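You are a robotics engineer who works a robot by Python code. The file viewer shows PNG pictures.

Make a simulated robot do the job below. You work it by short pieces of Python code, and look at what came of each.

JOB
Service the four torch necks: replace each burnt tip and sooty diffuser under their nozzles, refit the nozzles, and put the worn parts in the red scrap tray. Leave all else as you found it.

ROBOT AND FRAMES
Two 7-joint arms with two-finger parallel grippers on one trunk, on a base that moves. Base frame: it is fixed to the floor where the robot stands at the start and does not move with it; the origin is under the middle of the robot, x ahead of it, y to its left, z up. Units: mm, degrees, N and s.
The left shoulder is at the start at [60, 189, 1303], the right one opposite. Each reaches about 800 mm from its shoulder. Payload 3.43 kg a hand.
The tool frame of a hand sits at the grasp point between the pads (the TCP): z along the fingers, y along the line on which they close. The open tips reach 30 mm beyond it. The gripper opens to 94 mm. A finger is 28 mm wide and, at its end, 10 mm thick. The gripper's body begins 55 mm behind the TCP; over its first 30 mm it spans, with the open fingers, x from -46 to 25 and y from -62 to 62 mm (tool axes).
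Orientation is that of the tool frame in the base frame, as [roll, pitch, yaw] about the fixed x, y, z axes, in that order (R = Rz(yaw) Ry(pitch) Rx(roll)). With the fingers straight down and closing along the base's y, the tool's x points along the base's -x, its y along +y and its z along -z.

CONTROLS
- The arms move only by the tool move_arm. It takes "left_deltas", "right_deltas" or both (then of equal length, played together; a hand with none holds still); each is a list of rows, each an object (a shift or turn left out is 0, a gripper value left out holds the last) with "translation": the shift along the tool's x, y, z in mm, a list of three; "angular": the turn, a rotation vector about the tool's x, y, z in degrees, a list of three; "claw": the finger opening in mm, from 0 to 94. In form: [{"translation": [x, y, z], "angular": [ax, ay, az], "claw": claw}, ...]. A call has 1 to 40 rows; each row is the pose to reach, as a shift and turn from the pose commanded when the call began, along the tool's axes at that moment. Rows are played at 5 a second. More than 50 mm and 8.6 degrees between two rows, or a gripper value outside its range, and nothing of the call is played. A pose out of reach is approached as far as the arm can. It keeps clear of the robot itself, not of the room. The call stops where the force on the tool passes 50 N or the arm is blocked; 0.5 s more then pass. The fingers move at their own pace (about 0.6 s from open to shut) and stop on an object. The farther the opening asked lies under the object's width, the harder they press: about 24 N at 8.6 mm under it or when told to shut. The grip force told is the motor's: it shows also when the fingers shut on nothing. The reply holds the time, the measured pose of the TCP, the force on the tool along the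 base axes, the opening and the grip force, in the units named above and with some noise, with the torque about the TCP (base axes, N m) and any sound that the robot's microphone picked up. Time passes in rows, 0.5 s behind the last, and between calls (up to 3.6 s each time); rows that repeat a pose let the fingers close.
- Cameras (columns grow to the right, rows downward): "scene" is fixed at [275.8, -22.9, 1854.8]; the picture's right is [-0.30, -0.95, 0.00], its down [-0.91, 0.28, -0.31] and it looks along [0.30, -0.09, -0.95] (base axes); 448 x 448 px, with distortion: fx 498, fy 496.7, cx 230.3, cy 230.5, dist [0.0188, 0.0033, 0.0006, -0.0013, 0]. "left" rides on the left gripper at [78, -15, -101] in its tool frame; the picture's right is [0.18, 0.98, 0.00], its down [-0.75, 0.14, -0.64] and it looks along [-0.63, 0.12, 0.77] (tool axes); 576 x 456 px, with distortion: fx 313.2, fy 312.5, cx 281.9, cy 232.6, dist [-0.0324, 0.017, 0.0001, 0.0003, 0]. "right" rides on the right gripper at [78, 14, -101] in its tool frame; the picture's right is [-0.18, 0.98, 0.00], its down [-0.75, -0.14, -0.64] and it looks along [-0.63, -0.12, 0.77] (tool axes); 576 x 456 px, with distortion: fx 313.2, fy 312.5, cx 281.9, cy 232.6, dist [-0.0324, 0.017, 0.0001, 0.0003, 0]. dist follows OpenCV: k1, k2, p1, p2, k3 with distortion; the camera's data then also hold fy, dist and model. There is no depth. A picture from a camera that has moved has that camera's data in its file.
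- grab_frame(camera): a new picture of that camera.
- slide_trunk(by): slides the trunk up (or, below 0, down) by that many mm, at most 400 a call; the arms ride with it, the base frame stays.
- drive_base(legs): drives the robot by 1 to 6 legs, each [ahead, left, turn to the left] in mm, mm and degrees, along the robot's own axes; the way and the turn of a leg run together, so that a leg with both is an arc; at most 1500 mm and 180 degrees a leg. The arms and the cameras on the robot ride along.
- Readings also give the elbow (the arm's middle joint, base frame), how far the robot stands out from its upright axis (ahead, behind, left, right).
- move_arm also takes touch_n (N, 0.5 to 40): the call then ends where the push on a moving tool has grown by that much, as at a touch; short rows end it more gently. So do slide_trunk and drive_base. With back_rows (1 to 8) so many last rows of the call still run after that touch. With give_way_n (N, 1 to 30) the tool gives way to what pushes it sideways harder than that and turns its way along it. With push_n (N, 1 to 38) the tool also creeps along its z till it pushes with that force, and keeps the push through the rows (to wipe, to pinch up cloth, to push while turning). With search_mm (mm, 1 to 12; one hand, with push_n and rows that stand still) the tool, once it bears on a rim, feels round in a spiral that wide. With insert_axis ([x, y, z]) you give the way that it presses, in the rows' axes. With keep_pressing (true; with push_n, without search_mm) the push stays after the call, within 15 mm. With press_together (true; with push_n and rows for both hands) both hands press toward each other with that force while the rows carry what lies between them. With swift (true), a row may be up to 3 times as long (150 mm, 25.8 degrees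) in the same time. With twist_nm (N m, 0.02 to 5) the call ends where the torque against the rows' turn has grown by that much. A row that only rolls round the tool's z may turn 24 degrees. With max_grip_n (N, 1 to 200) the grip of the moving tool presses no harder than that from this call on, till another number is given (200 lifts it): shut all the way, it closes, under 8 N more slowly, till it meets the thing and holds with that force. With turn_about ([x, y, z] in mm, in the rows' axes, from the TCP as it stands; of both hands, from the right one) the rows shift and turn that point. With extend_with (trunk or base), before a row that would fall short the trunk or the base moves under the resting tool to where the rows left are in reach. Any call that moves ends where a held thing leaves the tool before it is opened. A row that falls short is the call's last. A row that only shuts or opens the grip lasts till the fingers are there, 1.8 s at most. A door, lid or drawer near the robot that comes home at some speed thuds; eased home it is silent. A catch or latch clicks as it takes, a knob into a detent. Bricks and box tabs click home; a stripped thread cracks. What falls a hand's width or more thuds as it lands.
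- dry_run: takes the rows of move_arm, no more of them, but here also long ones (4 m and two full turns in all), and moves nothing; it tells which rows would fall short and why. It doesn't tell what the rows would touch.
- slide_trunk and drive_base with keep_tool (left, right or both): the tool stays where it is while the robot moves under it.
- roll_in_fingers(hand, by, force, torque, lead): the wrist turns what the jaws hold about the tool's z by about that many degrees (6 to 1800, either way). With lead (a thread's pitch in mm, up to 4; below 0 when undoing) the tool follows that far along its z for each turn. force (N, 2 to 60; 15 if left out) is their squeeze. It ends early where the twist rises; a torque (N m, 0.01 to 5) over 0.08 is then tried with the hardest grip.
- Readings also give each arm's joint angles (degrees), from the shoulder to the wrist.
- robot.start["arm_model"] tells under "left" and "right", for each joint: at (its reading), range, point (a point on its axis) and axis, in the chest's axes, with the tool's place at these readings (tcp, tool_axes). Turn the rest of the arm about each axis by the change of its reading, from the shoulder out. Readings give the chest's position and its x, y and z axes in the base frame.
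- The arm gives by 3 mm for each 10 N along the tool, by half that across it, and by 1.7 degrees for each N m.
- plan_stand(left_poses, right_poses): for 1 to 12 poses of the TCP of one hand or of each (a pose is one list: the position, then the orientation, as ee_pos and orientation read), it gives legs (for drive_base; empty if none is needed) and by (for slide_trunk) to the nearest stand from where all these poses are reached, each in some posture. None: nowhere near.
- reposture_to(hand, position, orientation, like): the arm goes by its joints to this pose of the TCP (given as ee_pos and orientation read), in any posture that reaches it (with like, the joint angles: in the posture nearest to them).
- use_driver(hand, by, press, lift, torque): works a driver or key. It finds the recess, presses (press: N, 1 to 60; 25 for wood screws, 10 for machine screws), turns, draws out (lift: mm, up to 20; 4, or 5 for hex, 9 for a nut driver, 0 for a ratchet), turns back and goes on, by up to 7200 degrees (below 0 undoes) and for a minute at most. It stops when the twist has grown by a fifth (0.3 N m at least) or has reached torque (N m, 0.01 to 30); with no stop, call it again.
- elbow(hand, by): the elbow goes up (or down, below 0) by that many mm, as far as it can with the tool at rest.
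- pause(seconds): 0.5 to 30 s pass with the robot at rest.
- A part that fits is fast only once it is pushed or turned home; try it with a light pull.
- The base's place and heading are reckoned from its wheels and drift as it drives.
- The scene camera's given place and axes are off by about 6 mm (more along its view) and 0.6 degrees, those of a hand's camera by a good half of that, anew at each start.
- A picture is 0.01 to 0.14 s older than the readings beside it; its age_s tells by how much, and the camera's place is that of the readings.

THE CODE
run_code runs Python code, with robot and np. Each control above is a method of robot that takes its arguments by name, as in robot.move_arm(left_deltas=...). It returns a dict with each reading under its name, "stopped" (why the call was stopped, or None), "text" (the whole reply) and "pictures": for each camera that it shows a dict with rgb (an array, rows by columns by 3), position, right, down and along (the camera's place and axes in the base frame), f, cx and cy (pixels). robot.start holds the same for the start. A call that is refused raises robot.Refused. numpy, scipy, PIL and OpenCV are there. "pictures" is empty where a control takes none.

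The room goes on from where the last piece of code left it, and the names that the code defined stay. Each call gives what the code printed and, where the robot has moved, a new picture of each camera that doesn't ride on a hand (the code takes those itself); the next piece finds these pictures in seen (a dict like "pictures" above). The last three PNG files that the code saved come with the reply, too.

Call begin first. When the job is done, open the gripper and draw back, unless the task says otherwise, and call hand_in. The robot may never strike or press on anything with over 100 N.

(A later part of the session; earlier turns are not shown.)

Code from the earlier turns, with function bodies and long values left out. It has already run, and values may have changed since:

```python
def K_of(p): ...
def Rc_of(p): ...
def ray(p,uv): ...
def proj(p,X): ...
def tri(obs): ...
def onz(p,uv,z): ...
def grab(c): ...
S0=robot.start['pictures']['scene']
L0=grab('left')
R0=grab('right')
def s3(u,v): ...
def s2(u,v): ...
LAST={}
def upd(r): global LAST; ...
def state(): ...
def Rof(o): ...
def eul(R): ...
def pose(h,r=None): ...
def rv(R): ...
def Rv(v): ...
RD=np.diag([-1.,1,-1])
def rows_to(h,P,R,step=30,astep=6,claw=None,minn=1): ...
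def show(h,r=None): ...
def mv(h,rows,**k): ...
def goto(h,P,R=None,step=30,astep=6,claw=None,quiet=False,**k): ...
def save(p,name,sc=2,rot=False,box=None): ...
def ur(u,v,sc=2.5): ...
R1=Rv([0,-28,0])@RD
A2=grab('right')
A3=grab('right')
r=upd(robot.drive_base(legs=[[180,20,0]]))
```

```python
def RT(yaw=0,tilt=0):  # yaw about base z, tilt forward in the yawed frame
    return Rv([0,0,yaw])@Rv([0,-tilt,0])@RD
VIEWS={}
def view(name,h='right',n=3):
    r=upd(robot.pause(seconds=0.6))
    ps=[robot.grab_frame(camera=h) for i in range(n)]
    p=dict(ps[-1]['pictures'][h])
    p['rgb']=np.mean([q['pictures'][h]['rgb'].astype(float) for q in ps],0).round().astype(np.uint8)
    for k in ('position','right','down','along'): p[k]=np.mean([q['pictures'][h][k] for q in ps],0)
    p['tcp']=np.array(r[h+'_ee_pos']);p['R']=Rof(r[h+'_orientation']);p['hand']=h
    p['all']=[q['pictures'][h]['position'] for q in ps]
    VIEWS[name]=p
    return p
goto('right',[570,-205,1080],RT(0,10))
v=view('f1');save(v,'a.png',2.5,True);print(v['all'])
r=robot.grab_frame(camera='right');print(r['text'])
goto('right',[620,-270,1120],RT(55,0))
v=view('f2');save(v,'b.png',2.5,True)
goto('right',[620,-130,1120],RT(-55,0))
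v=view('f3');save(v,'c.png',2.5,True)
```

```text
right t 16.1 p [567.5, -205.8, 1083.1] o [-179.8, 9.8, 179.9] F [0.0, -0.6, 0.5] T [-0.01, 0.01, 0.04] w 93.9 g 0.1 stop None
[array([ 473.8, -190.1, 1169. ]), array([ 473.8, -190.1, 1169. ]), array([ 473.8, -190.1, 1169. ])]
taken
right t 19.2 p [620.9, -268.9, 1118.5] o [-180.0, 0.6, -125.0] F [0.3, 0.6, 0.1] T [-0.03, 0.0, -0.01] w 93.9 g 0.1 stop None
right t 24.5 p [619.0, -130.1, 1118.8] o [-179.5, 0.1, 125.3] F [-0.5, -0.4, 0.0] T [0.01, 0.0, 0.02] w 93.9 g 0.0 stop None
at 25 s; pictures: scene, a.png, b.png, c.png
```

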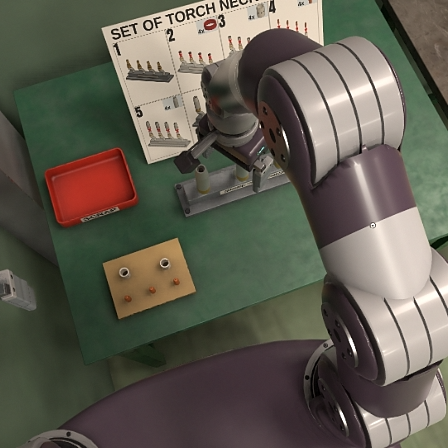

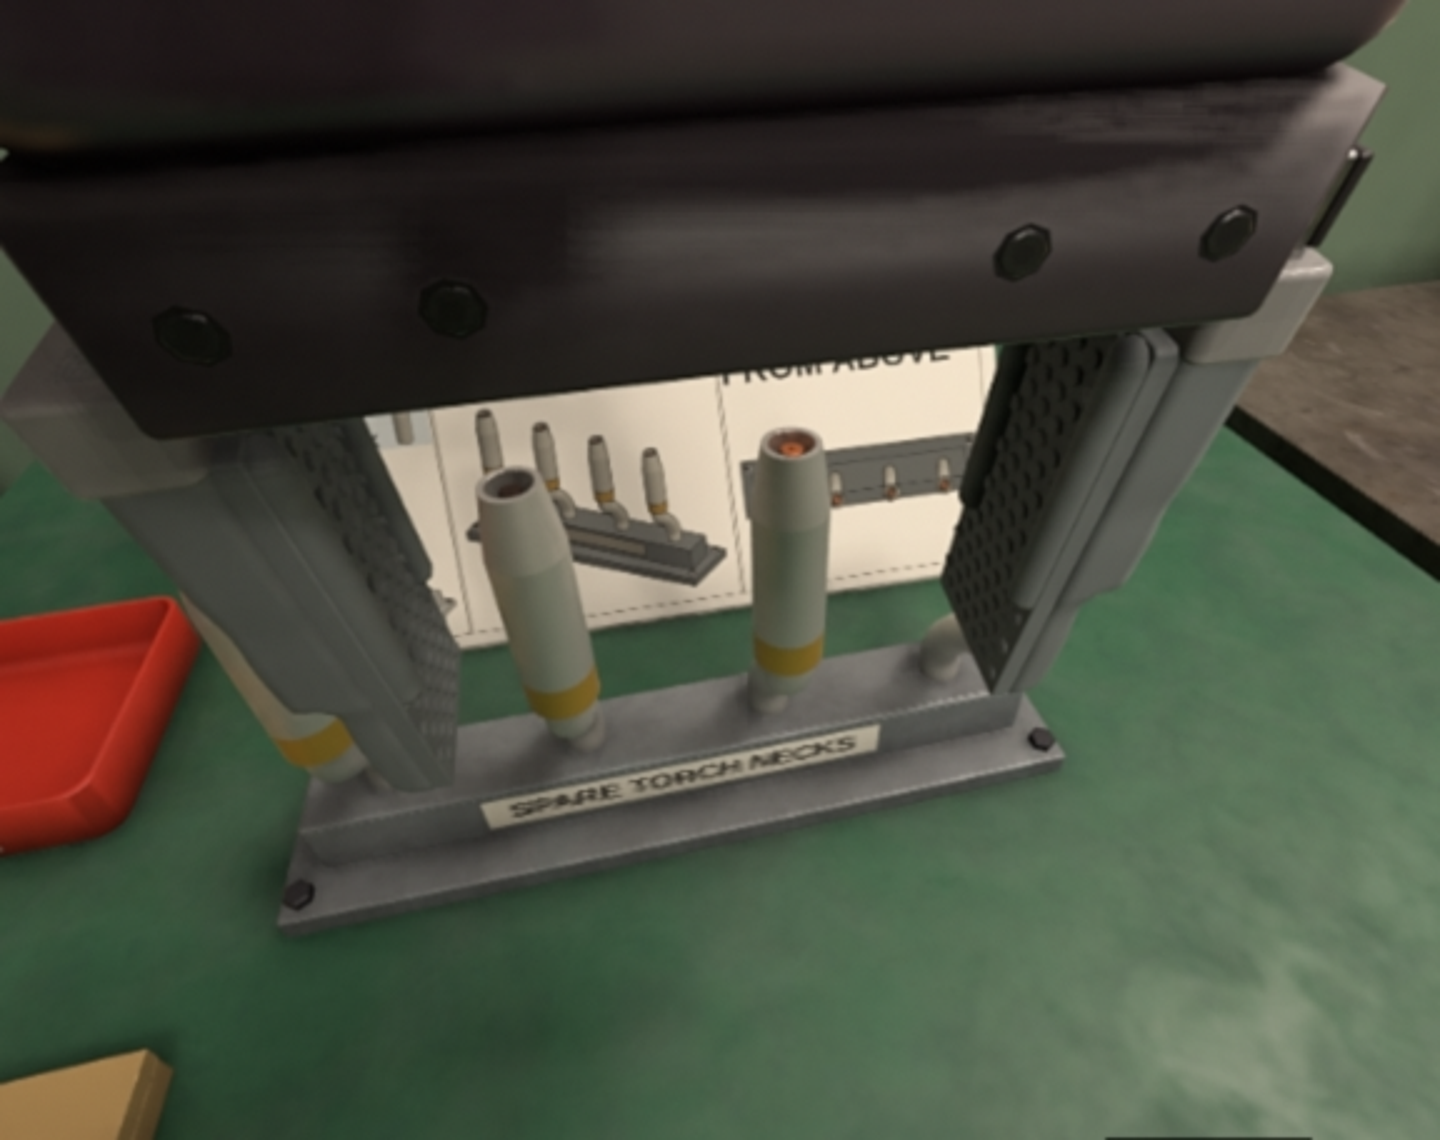

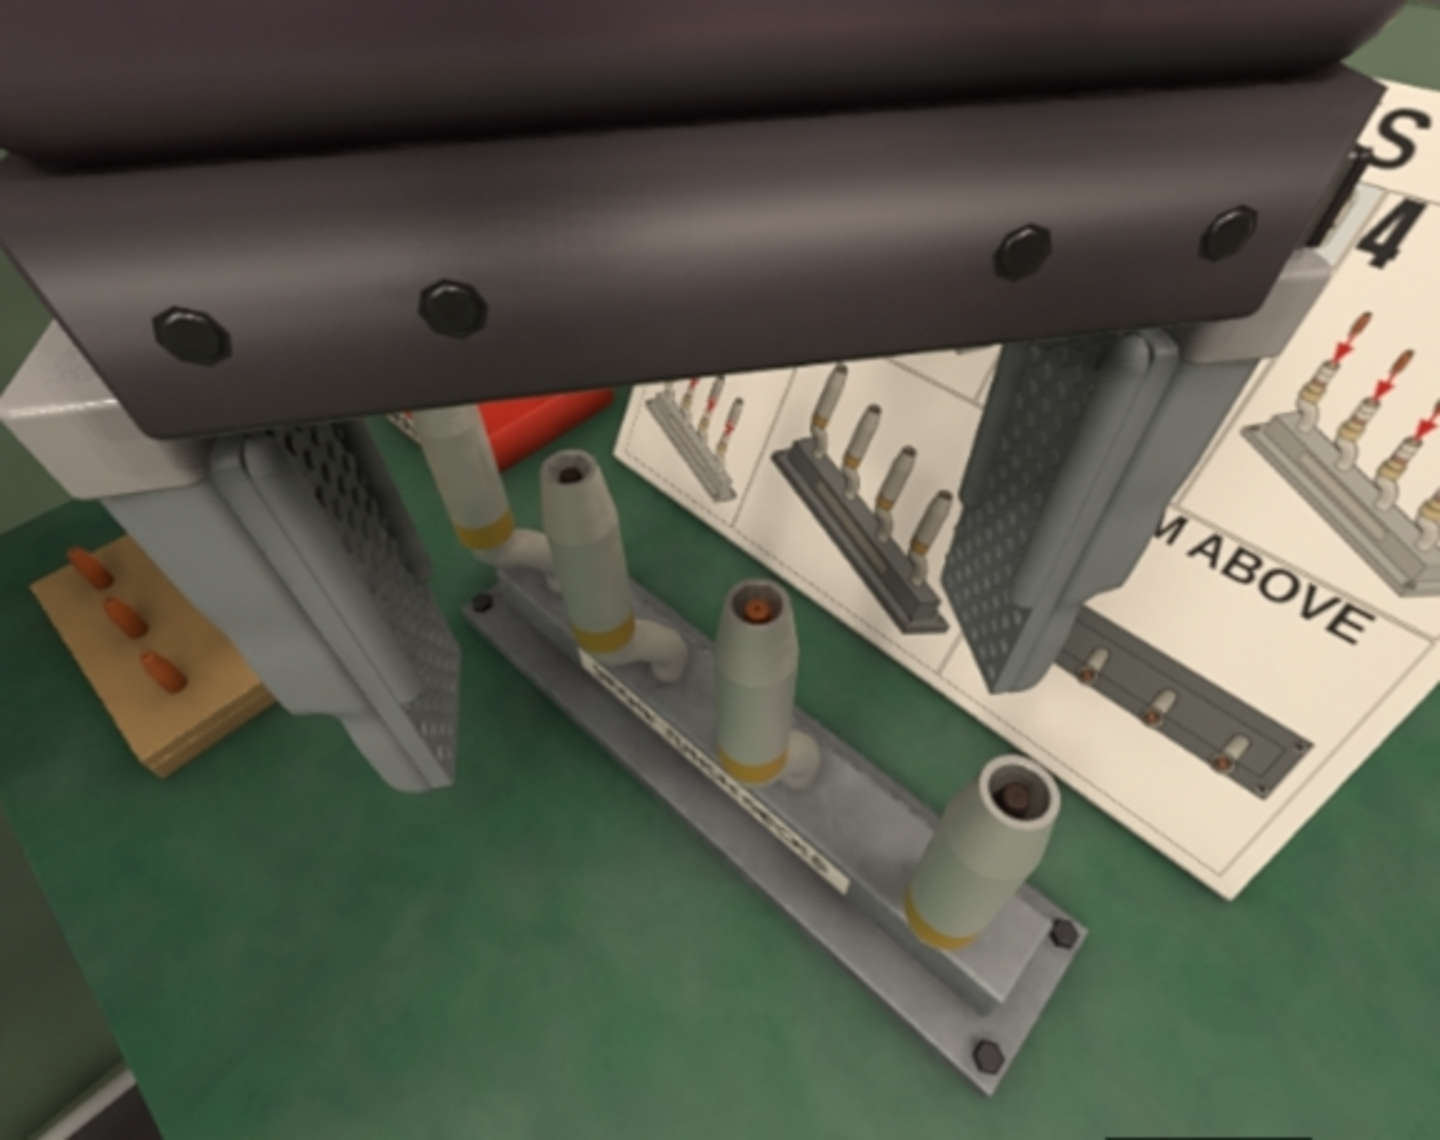

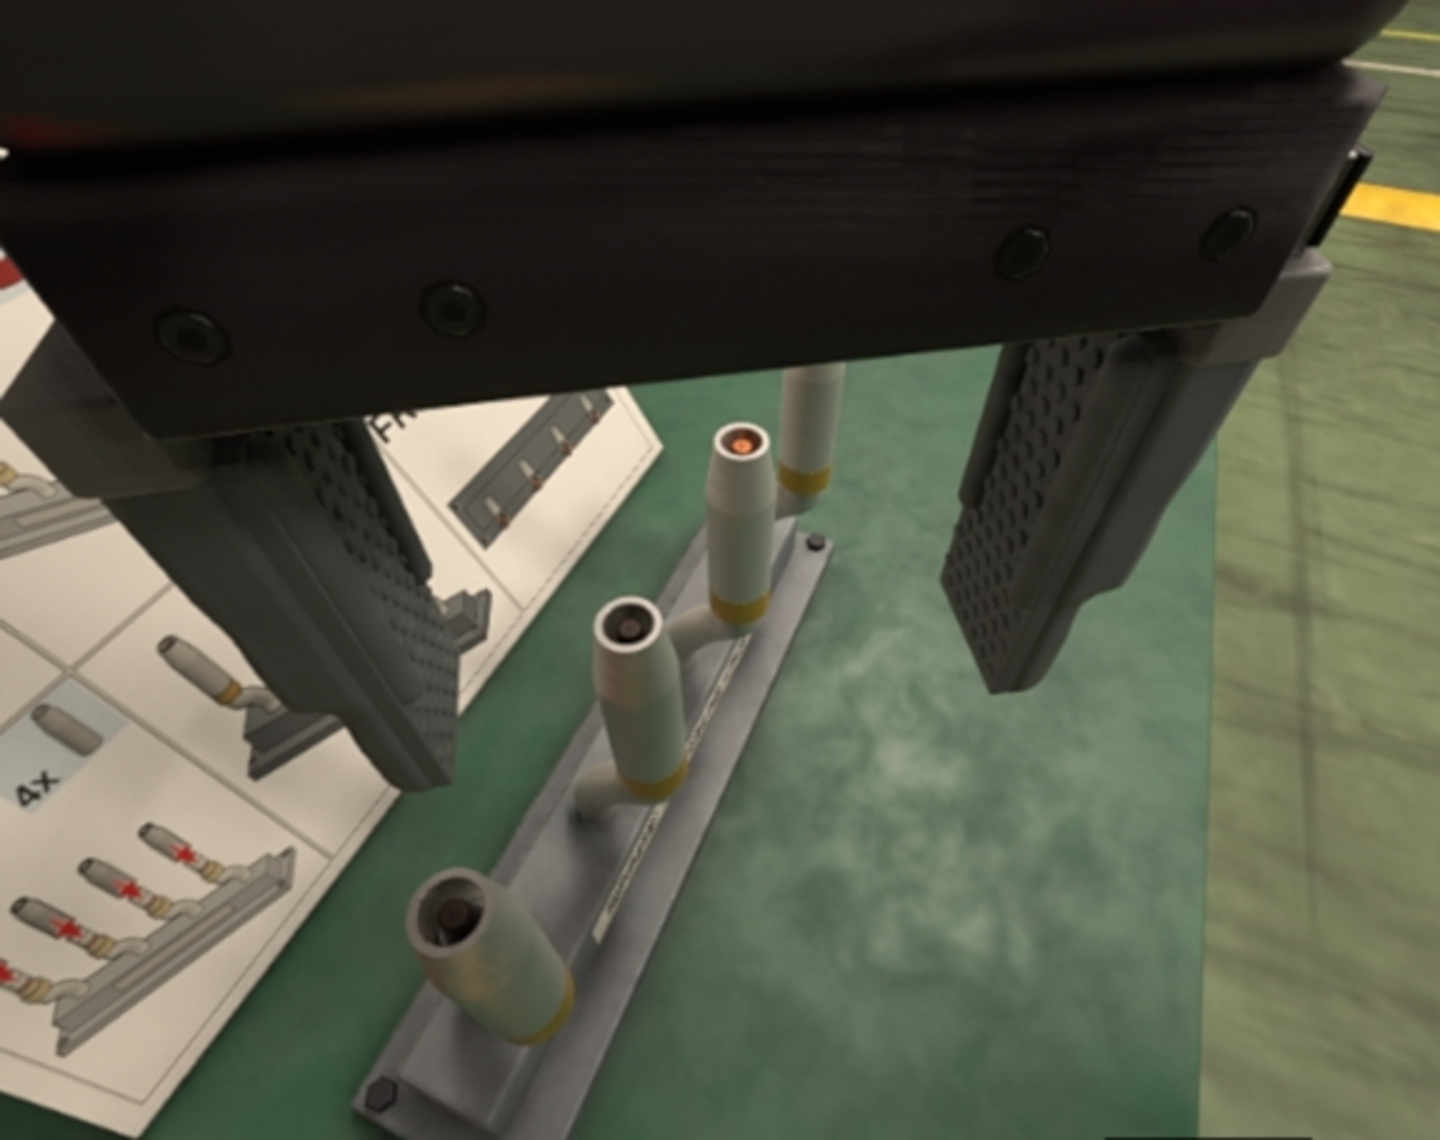

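```python
V=VIEWS
def T(**k): 
    X,e=tri([(V[n],ur(*uv)) for n,uv in k.items()]); return X,e
print('n2 top',T(f1=(507,483),f2=(569,470),f3=(628,622)))
print('n3 top',T(f1=(791,443),f2=(757,604),f3=(741,441)))
print('n2 band',T(f1=(561,688),f2=(603,624),f3=(654,768)))
print('n3 band',T(f1=(789,647),f2=(754,752),f3=(739,601)))
print('bolt NR',T(f1=(1042,738),f2=(988,1055),f3=(816,542)))
print('bolt NL',T(f1=(298,893),f2=(483,602)))
goto('right',[600,-90,1120],RT(0,0))
v=view('f4',n=1);save(v,'a.png',2.5,True)
goto('right',[560,70,1080],RT(10,0))
goto('right',[540,70,960],RT(10,0))
v=view('b1',n=1);save(v,'b.png',2.5,True)
goto('right',[530,40,960],RT(70,0))
v=view('b2',n=1);save(v,'c.png',2.5,True)
```

```text
n2 top (array([ 661.1, -158. , 1046.5]), array([0.8, 2.4, 2.3]))
n3 top (array([ 664.1, -238.9, 1046.1]), array([0.3, 2.1, 2. ]))
n2 band (array([ 660.5, -157.7,  959.4]), array([0.7, 1.5, 0.9]))
n3 band (array([ 664.1, -240. ,  957.5]), array([1.1, 2.4, 1.3]))
bolt NR (array([ 668. , -364. ,  864.9]), array([0.4, 1.5, 1.2]))
bolt NL (array([656.1, -35.3, 864.9]), array([1.3, 1.3]))
right t 27.5 p [599.4, -89.3, 1120.2] o [180.0, 0.3, 179.9] F [-0.2, -0.6, 0.4] T [0.01, 0.0, 0.01] w 93.9 g 0.2 stop None
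right t 29.8 p [562.3, 68.3, 1080.0] o [-179.9, 0.3, -170.0] F [0.6, -0.4, 1.1] T [0.0, 0.02, 0.0] w 93.9 g 0.1 stop None
right t 31.3 p [536.4, 70.7, 959.8] o [179.9, -0.2, -169.9] F [-0.1, -0.8, -0.5] T [0.01, 0.0, 0.03] w 93.9 g 0.0 stop None
right t 34.3 p [531.4, 41.7, 963.0] o [179.7, 0.2, -109.9] F [-0.5, 0.2, 0.1] T [0.0, -0.03, 0.0] w 93.9 g 0.1 stop None
at 35 s; pictures: scene, a.png, b.png, c.png
```

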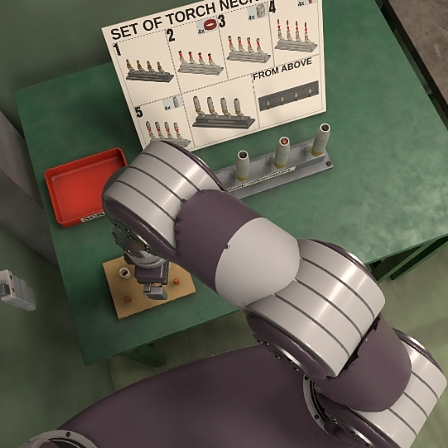

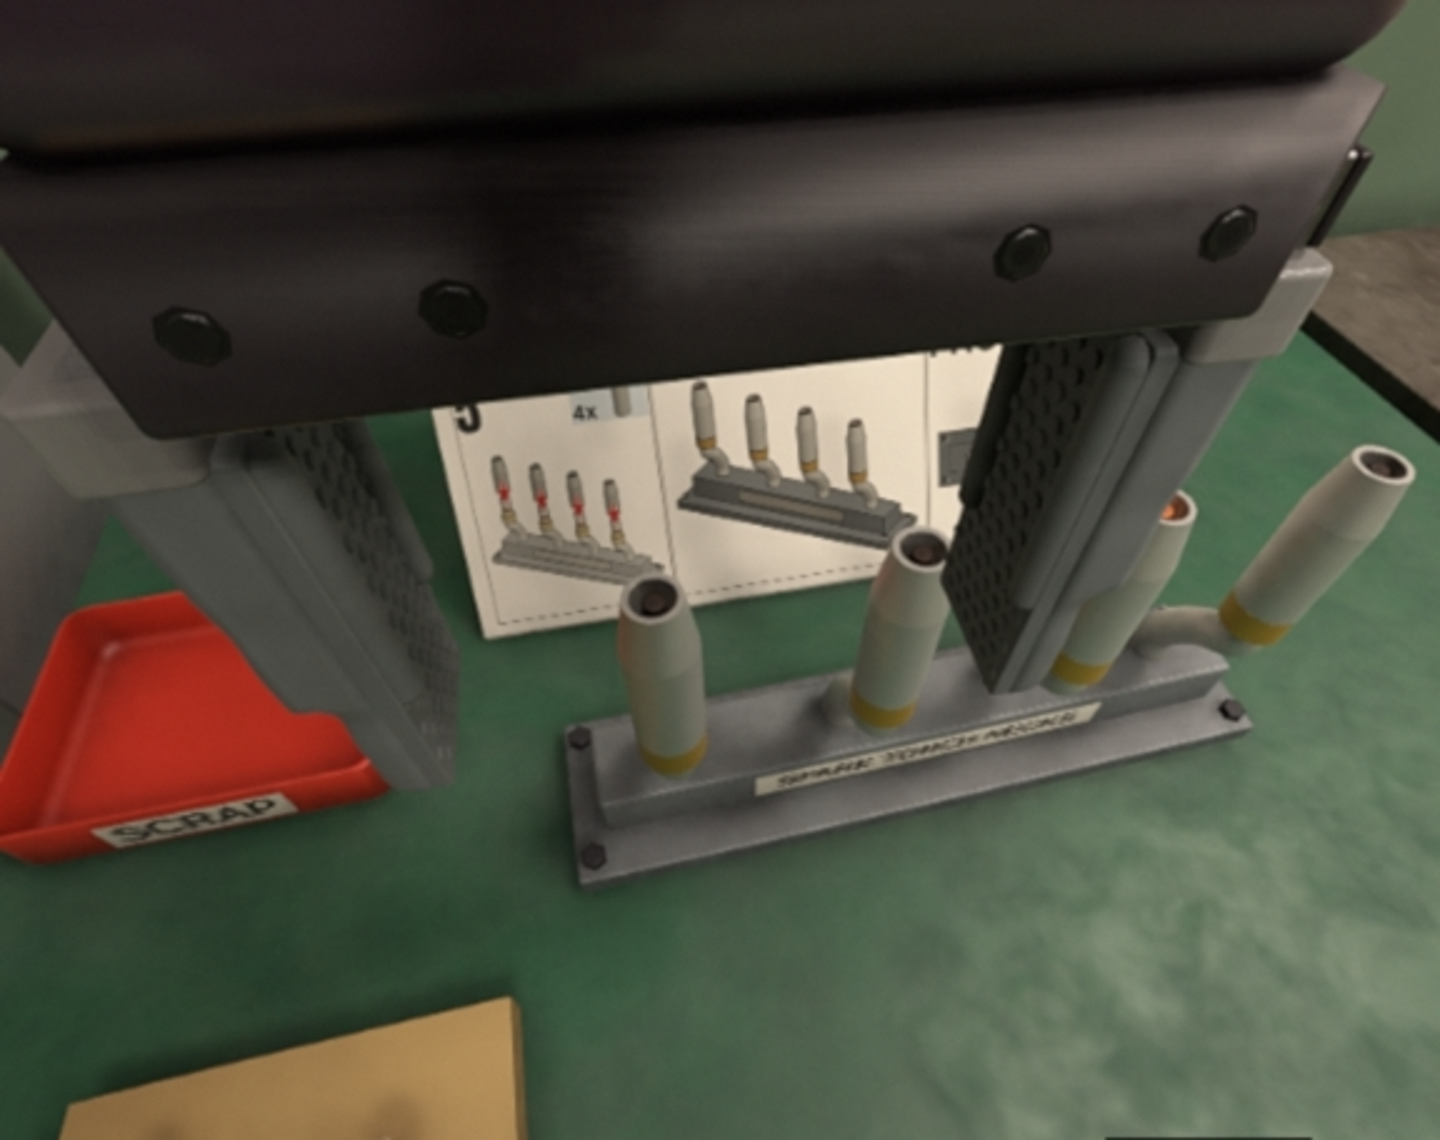

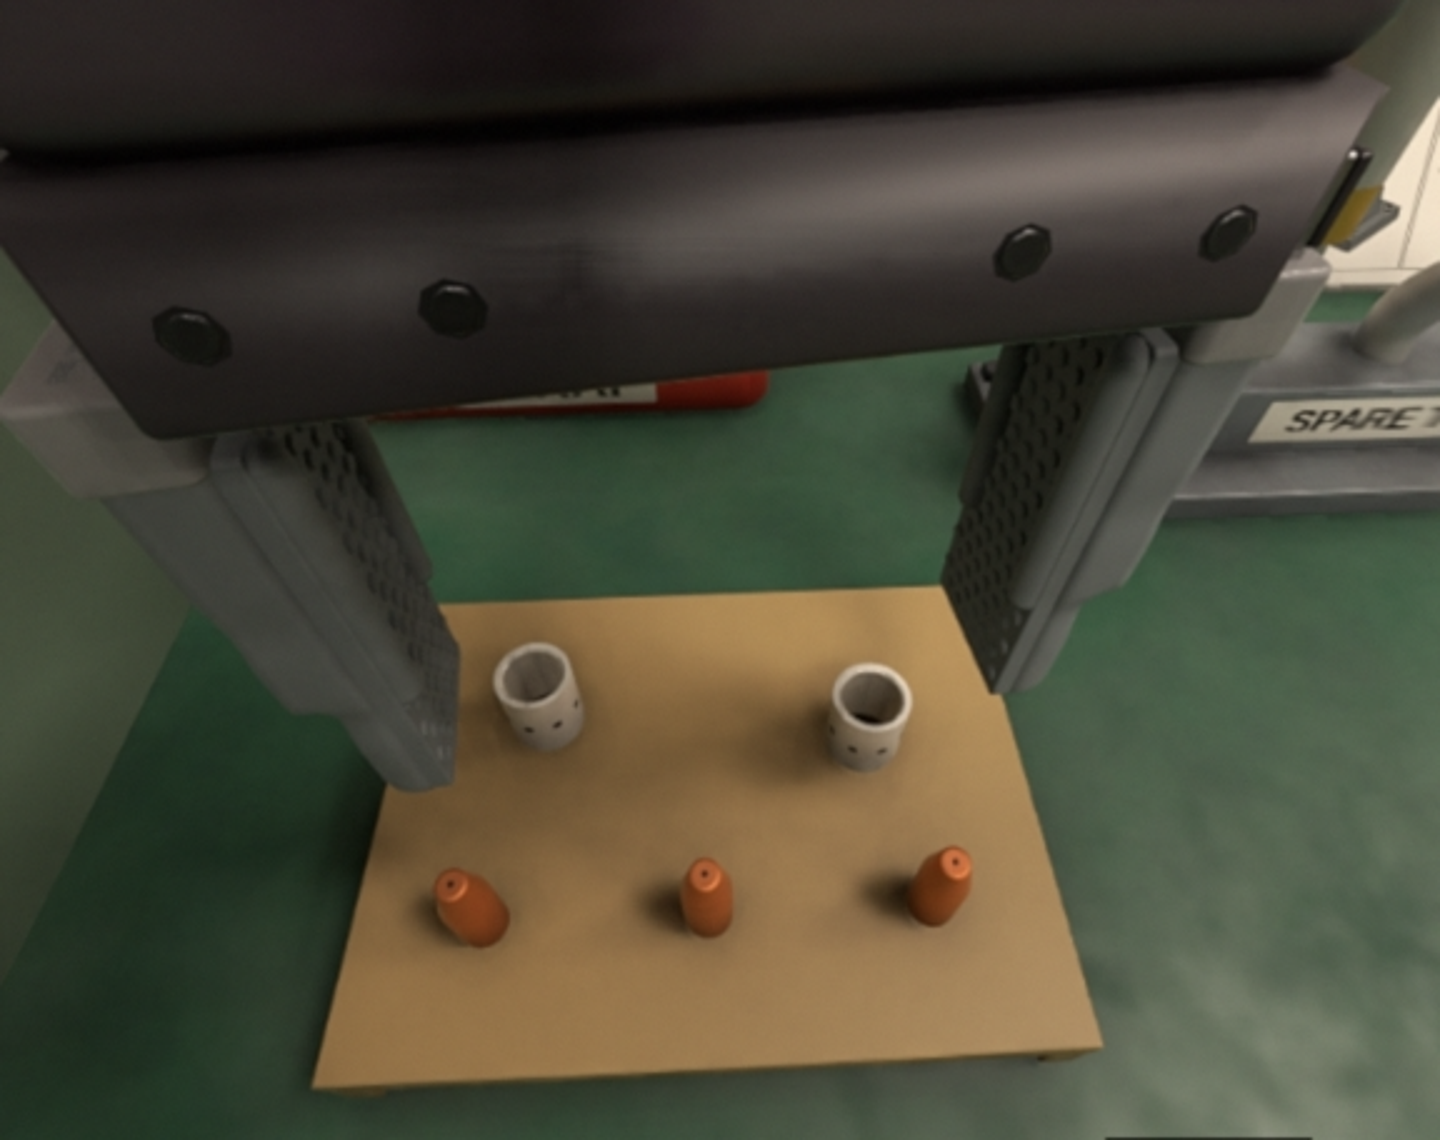

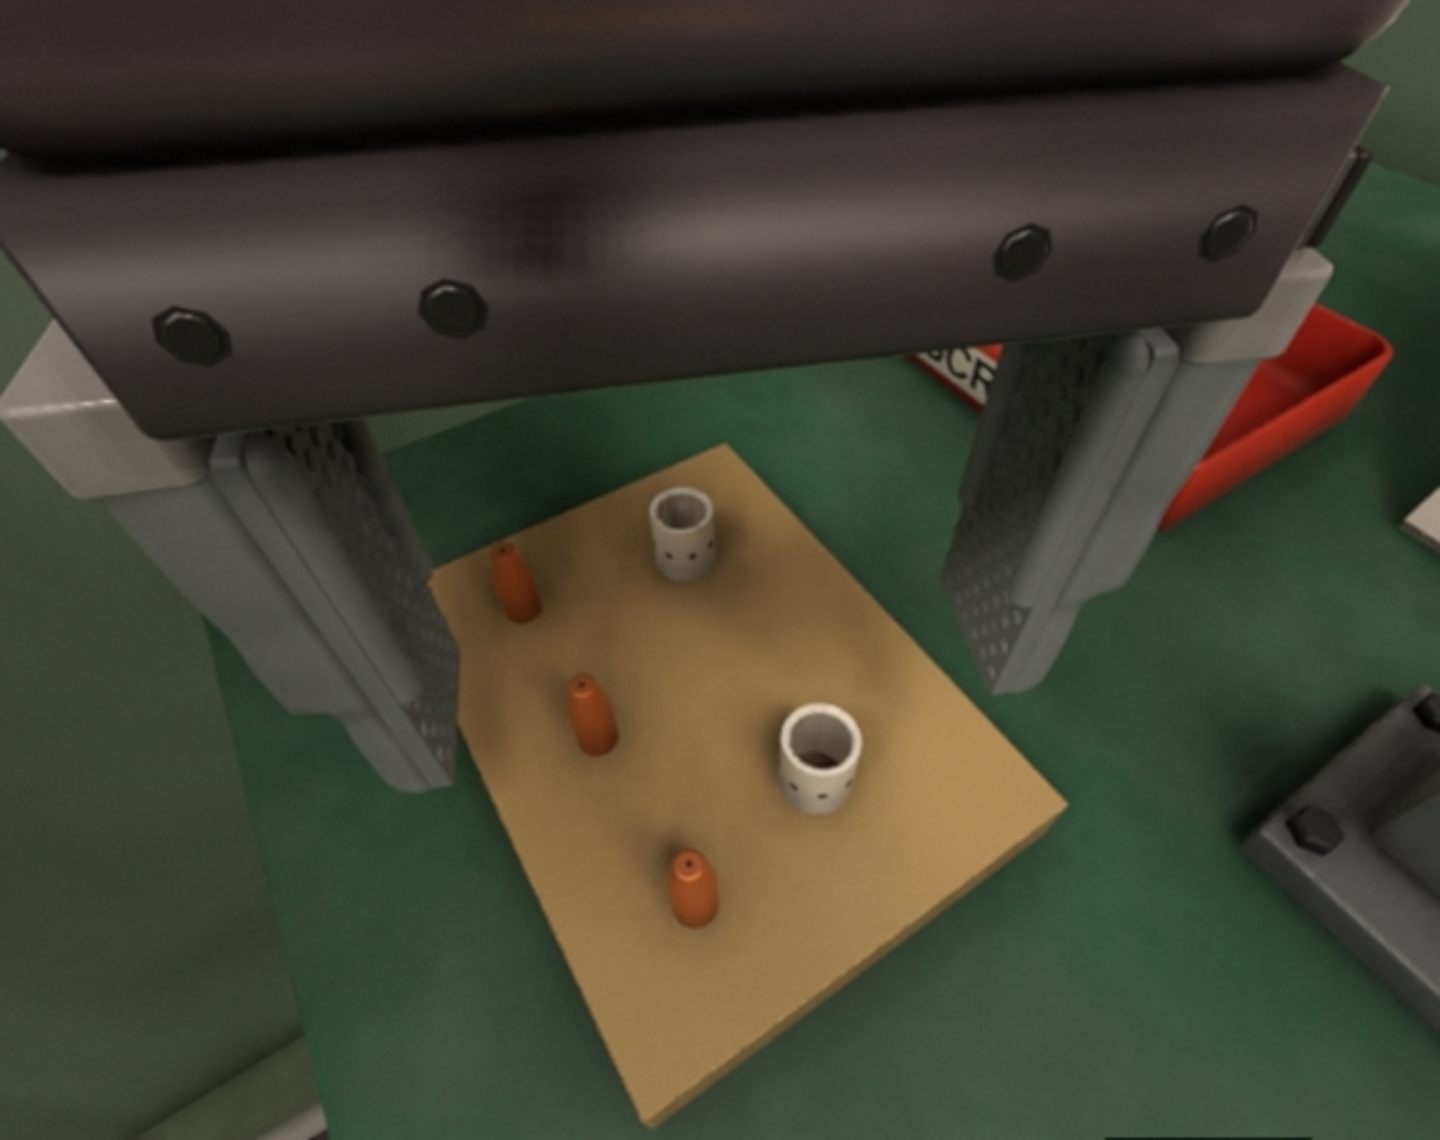

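```python
goto('right',[520,70,970],RT(-20,0))
goto('right',[500,90,965],RT(-70,0))
v=view('b3',n=1);save(v,'a.png',2.5,True)
goto('right',[520,70,970],RT(-20,0))
goto('right',[560,70,955],RT(0,-15))
v=view('b4',n=1);save(v,'b.png',2.5,True)
goto('right',[500,60,960],RT(20,22))
v=view('b5',n=1);save(v,'c.png',2.5,True)
for n,p in V.items():
    print(n,p['R'].T@(p['position']-p['tcp']), (p['R'].T@Rc_of(p)).round(4).tolist())
```

```text
right t 38.3 p [519.0, 70.2, 968.5] o [-179.7, 0.2, 160.0] F [-1.0, -0.6, 0.4] T [0.01, 0.0, 0.01] w 93.9 g 0.1 stop None
right t 40.5 p [500.9, 89.1, 964.0] o [-179.8, 0.2, 109.9] F [0.0, 0.5, -0.5] T [0.02, -0.03, 0.01] w 93.9 g 0.0 stop None
right t 43.3 p [519.4, 69.4, 971.2] o [-179.9, -0.1, 160.2] F [-0.1, 0.2, -0.9] T [-0.01, 0.01, 0.03] w 93.9 g 0.0 stop None
right t 44.8 p [558.5, 69.8, 954.5] o [179.8, -14.8, -179.9] F [-0.3, -0.3, -0.7] T [0.02, 0.01, -0.01] w 93.9 g 0.0 stop None
right t 48.2 p [500.8, 60.8, 959.3] o [-179.9, 22.0, -159.8] F [-0.9, -0.2, 0.4] T [-0.01, 0.0, 0.01] w 93.9 g 0.0 stop None
f1 [  77.4   15.1 -100.5] [[-0.1813, -0.7537, -0.6317], [0.9834, -0.1394, -0.1159], [-0.0007, -0.6421, 0.7666]]
f2 [  78.8   13.7 -102.2] [[-0.185, -0.7547, -0.6295], [0.9828, -0.142, -0.1185], [0.0001, -0.6405, 0.7678]]
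f3 [  77.7   14.9 -102.6] [[-0.1839, -0.7524, -0.6325], [0.9829, -0.1399, -0.1194], [0.0014, -0.6436, 0.7653]]
f4 [  77.7   14.1 -102.7] [[-0.1847, -0.7539, -0.6304], [0.9827, -0.14, -0.1206], [0.0026, -0.6418, 0.7668]]
b1 [  77.4   15.7 -101. ] [[-0.1868, -0.7546, -0.6292], [0.9825, -0.1427, -0.1204], [0.0012, -0.6406, 0.7679]]
b2 [  80.    14.5 -101.9] [[-0.182, -0.7553, -0.6297], [0.9833, -0.1402, -0.116], [-0.0007, -0.6403, 0.7682]]
b3 [  77.5   15.2 -101.8] [[-0.1831, -0.7536, -0.6313], [0.9831, -0.1405, -0.1175], [-0.0001, -0.6421, 0.7665]]
b4 [  76.8   14.1 -101.3] [[-0.1826, -0.7513, -0.634], [0.9831, -0.1407, -0.1166], [-0.0015, -0.6447, 0.7644]]
b5 [  76.8   13.9 -101.9] [[-0.1865, -0.7535, -0.6304], [0.9825, -0.1422, -0.1204], [0.0011, -0.6419, 0.7668]]
at 49 s; pictures: scene, a.png, b.png, c.png
```

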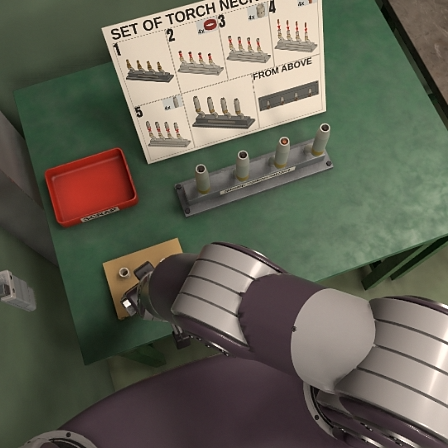

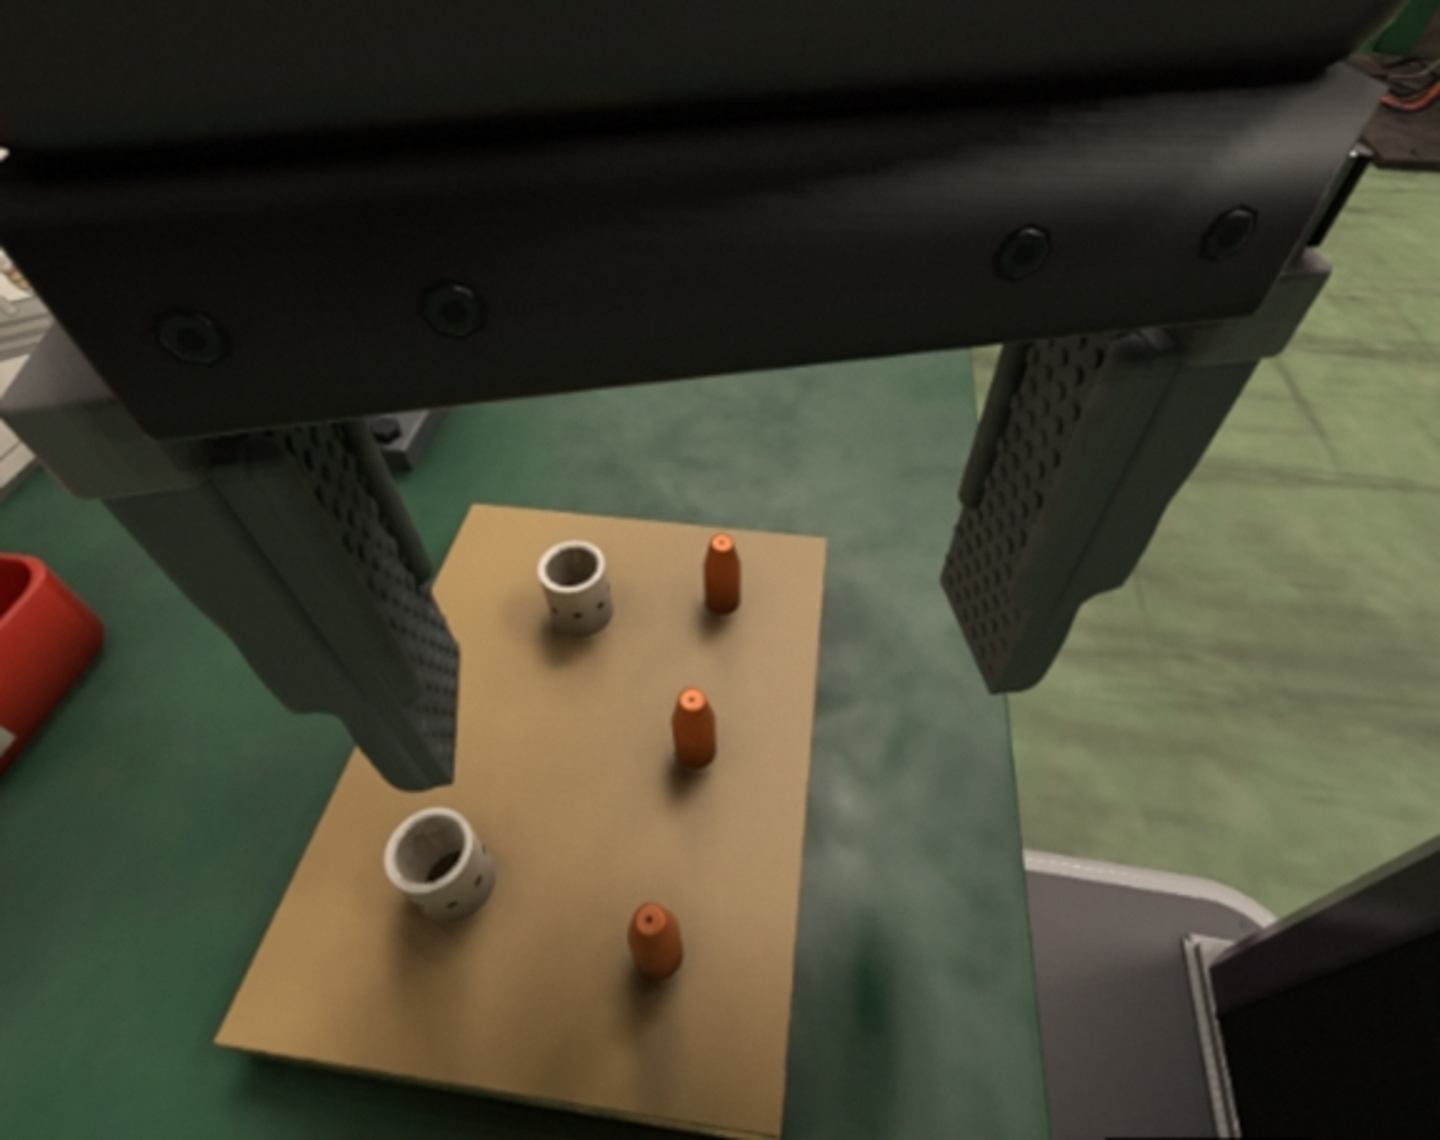

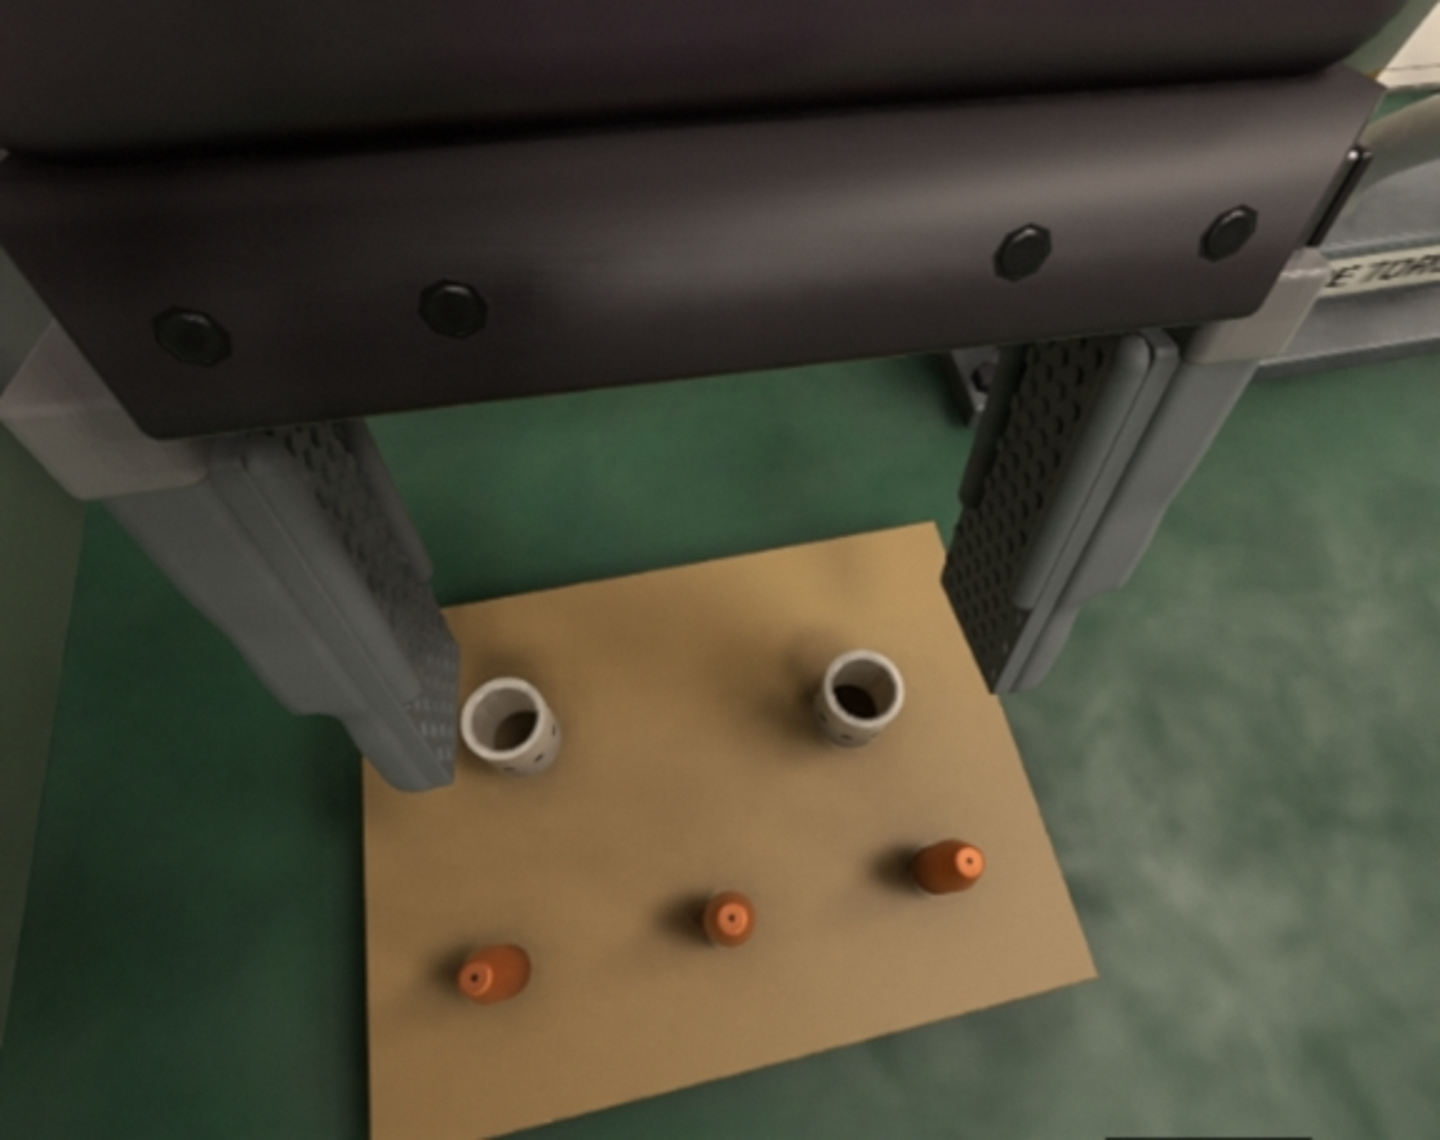

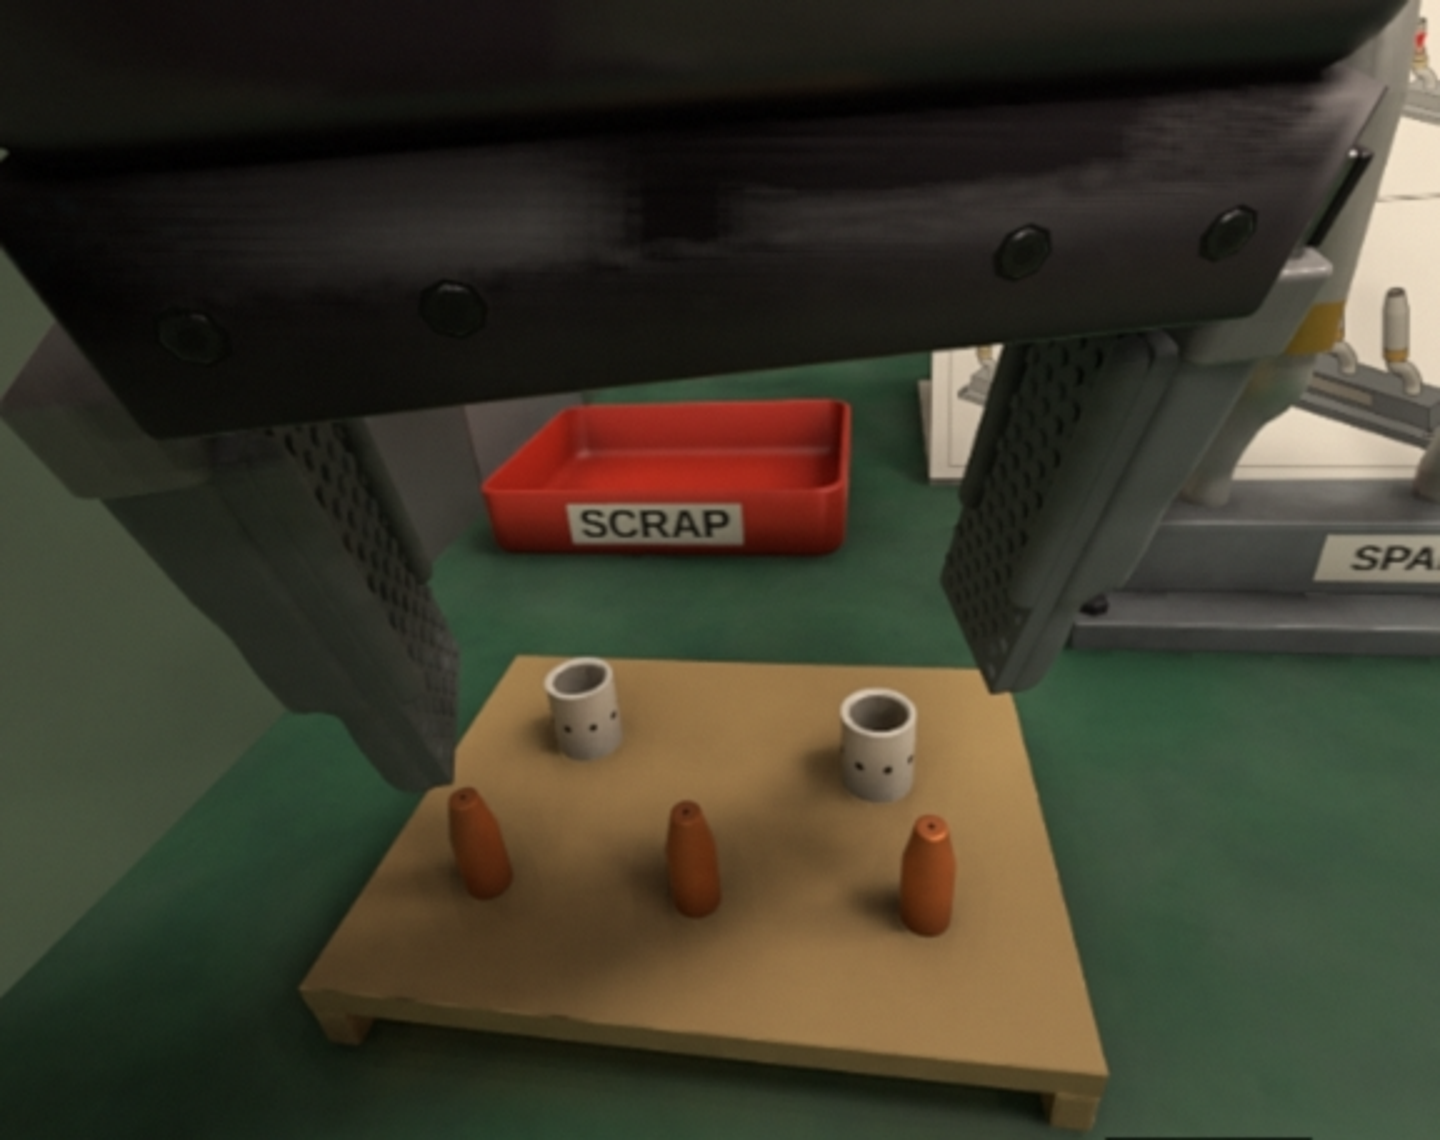

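```python
for i in range(6):
    r=state(); q=grab('right')
    print(r['right_ee_pos'],r['right_orientation'],q['position'],q['along'].round(4).tolist(),r['chest position'], r['pictures'].keys())
OBS={
't1':dict(b1=(955,862),b2=(689,864),b3=(721,542.5),b4=(969,861),b5=(931,826)),
't2':dict(b1=(704,874),b2=(582,685),b3=(691.5,699.5),b4=(731,918),b5=(686,811)),
't3':dict(b1=(451,884.5),b2=(502,551),b3=(649,919),b4=(474,978),b5=(464,797)),
'dA':dict(b1=(872,694),b2=(821,737),b3=(572,565.5),b4=(863,686),b5=(878,712)),
'dB':dict(b1=(532.5,674),b2=(681,509),b3=(430,851),b4=(504,718),b5=(579,678)),
'cNR':dict(b1=(1102,1046),b2=(648,1122),b3=(826,539),b4=(1097,975),b5=(1108,1075)),
'cNL':dict(b1=(313,1087),b5=(300,990),b2=(430,576)),
'cFR':dict(b2=(1068,804),b3=(473,504),b4=(935,521)),
'cFL':dict(b2=(726,443),b3=(215,1042),b5=(517,656)),
'n1':dict(f3=(445,912),f4=(651,599)),
'n2':dict(f1=(507,483),f2=(569,470),f3=(628,622),f4=(921,548)),
'n3':dict(f1=(791,443),f2=(757,604),f3=(741,441)),
'n4':dict(f2=(1019,792),f4=(1383,465)),
'bNR':dict(f1=(1042,738),f2=(988,1055),f3=(816,542),f4=(1232,709)),
'bNL':dict(f1=(298,893),f2=(483,602),f4=(593,855),b2=(1315,829),b3=(386,430)),
'bFL':dict(f3=(380,1094),f4=(580,738)),
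}
from scipy.optimize import least_squares
CN=np.array([78,14,-101.]); RN=np.mean([p['R'].T@Rc_of(p) for p in V.values()],0); u_,_,vt=np.linalg.svd(RN); RN=u_@vt
def camfrom(p,x,mode):
    q=dict(p)
    if mode=='tcp':
        pos=p['tcp']+p['R']@(CN+x[:3]); Rc=p['R']@Rv(x[3:6])@RN
    else:
        Rt=Rc_of(p)@RN.T
        pos=p['position']+Rt@x[:3]; Rc=Rt@Rv(x[3:6])@RN
    q['position']=pos;q['right'],q['down'],q['along']=Rc.T
    return q
def ba(mode):
    names=list(OBS)
    X0=[tri([(V[n],ur(*uv)) for n,uv in OBS[k].items()])[0] for k in names]
    def res(x):
        cams={n:camfrom(p,x,mode) for n,p in V.items()}
        out=[]
        for i,k in enumerate(names):
            for n,uv in OBS[k].items():
                out+=list(proj(cams[n],x[6+3*i:9+3*i])-np.array(ur(*uv)))
        return np.r_[out,x[:3]/3*0.7,x[3:6]/0.35*0.7]
    s=least_squares(res,np.r_[np.zeros(6),np.ravel(X0)],loss='soft_l1')
    print(mode,s.x[:6].round(2).tolist(),'rms',np.sqrt(np.mean(s.fun[:-6]**2)))
    cov=np.linalg.inv(s.jac.T@s.jac)*np.mean(s.fun**2);print(np.sqrt(np.diag(cov))[:6].round(2).tolist())
    return s.x[:6],{k:s.x[6+3*i:9+3*i] for i,k in enumerate(names)}
for m in ('tcp','cam'):
    x,P=ba(m);print(P)
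```

```text
[500.9, 61.1, 959.5] [-179.9, 22.1, -159.8] [ 393.3   36.5 1025. ] [0.8609, 0.187, -0.4731] [178.2, 21.8, 1307.8] dict_keys([])
[500.9, 61.1, 959.5] [-179.9, 22.1, -159.8] [ 393.3   36.5 1025. ] [0.8609, 0.187, -0.4731] [178.2, 21.8, 1307.8] dict_keys([])
[500.9, 61.1, 959.5] [-179.9, 22.1, -159.8] [ 393.3   36.5 1025. ] [0.8609, 0.1869, -0.4731] [178.2, 21.8, 1307.8] dict_keys([])
[500.9, 61.1, 959.5] [-179.9, 22.1, -159.8] [ 393.3   36.5 1025. ] [0.8609, 0.187, -0.4731] [178.2, 21.8, 1307.8] dict_keys([])
[500.9, 61.1, 959.5] [-179.9, 22.1, -159.8] [ 393.3   36.5 1025. ] [0.8609, 0.1869, -0.4731] [178.2, 21.8, 1307.8] dict_keys([])
[500.9, 61.1, 959.5] [-179.9, 22.1, -159.8] [ 393.3   36.5 1025. ] [0.8609, 0.187, -0.4731] [178.2, 21.8, 1307.8] dict_keys([])
tcp [-3.34, -2.09, 6.61, -0.08, 0.07, -0.36] rms 1.539119284003625
[1.5, 1.19, 2.29, 0.3, 0.3, 0.29]
{'t1': array([512.7,  25.9, 897.3]), 't2': array([510.8,  75.1, 897.3]), 't3': array([508.7, 124.2, 897.6]), 'dA': array([553. ,  37.2, 892.6]), 'dB': array([559.3, 117.5, 892. ]), 'cNR': array([484.7,  -5.4, 869.1]), 'cNL': array([479.3, 156. , 864.7]), 'cFR': array([602.7,  -0.4, 870.4]), 'cFL': array([596.5, 156.9, 870.7]), 'n1': array([ 662. ,  -79.8, 1034.6]), 'n2': array([ 661.1, -159.4, 1041.8]), 'n3': array([ 663.2, -238.7, 1042.7]), 'n4': array([ 666.4, -317.8, 1041.3]), 'bNR': array([ 668.2, -360.2,  864.4]), 'bNL': array([656.2, -37. , 862.4]), 'bFL': array([719.8, -34.3, 853. ])}
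cam [-1.29, -4.52, 4.65, -0.21, -0.23, -0.41] rms 1.2329464717516259
[0.88, 0.81, 1.17, 0.19, 0.2, 0.19]
{'t1': array([513.4,  23.4, 897.4]), 't2': array([511.3,  73.6, 897.5]), 't3': array([509.3, 123.7, 897.7]), 'dA': array([554.2,  35. , 892.6]), 'dB': array([560.4, 116.9, 892.3]), 'cNR': array([485.1,  -8.2, 868.9]), 'cNL': array([479. , 154.1, 867.8]), 'cFR': array([604.9,  -3.3, 870.2]), 'cFL': array([597.9, 157. , 870.8]), 'n1': array([ 660.7,  -80.5, 1039.1]), 'n2': array([ 660.8, -160.7, 1044.5]), 'n3': array([ 664.1, -240.7, 1044.4]), 'n4': array([ 666.3, -321. , 1045.2]), 'bNR': array([ 668.3, -362.2,  867.9]), 'bNL': array([656.2, -39.1, 865.6]), 'bFL': array([718.6, -35.9, 859.1])}
at 52 s; pictures: scene
```

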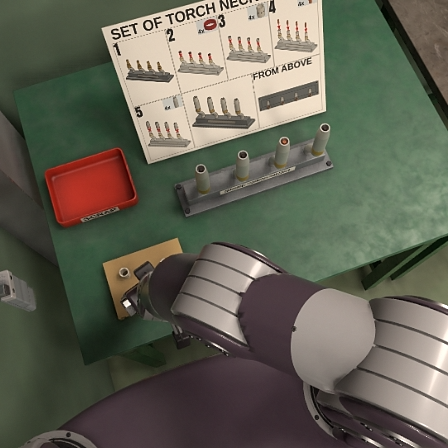

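```python
def toolcam(x):
    q=dict(V['b1']); q['position']=CN+x[:3]; q['right'],q['down'],q['along']=(Rv(x[3:6])@RN).T; return q
def dis(uv,sc=2.5): uv=np.array(uv); return (np.array([575.5,455.5])-uv)*sc-.5
for xx in (np.zeros(6),x):
    print(dis(proj(toolcam(xx),[[-14,47,30],[14,47,30],[-14,-47,30],[14,-47,30],[0,0,0],[0,0,30]])))
def claw(h,w,n=3,**k):
    return mv(h,[{'claw':float(w)}]*n,**k)
goto('right',[530,70,975],RT(0,0))
FV={}
for w in (94,40,0):
    claw('right',w,4); FV[w]=grab('right'); FV[w]['w']=LAST['right_width']; print(LAST['right_width'])
save(FV[94],'a.png',4,True,box=(140,110,460,310))
save(FV[40],'b.png',4,True,box=(140,110,460,310))
save(FV[0],'c.png',4,True,box=(140,110,460,310))
claw('right',94,4);
```

```text
[[484.1 654.5]
 [481.7 786.6]
 [936.1 585.8]
 [986.9 700. ]
 [729.7 581.6]
 [730.2 677.2]]
[[460.8 652. ]
 [453.9 788.2]
 [928.5 583.1]
 [979.4 701.1]
 [709.1 576.3]
 [713.6 676.3]]
right t 54.4 p [529.9, 68.3, 975.6] o [180.0, -0.1, 179.9] F [-0.4, -0.8, 0.6] T [-0.01, -0.02, 0.0] w 93.9 g 0.0 stop None
93.9
39.8
0.2
at 60 s; pictures: scene, a.png, b.png, c.png
```

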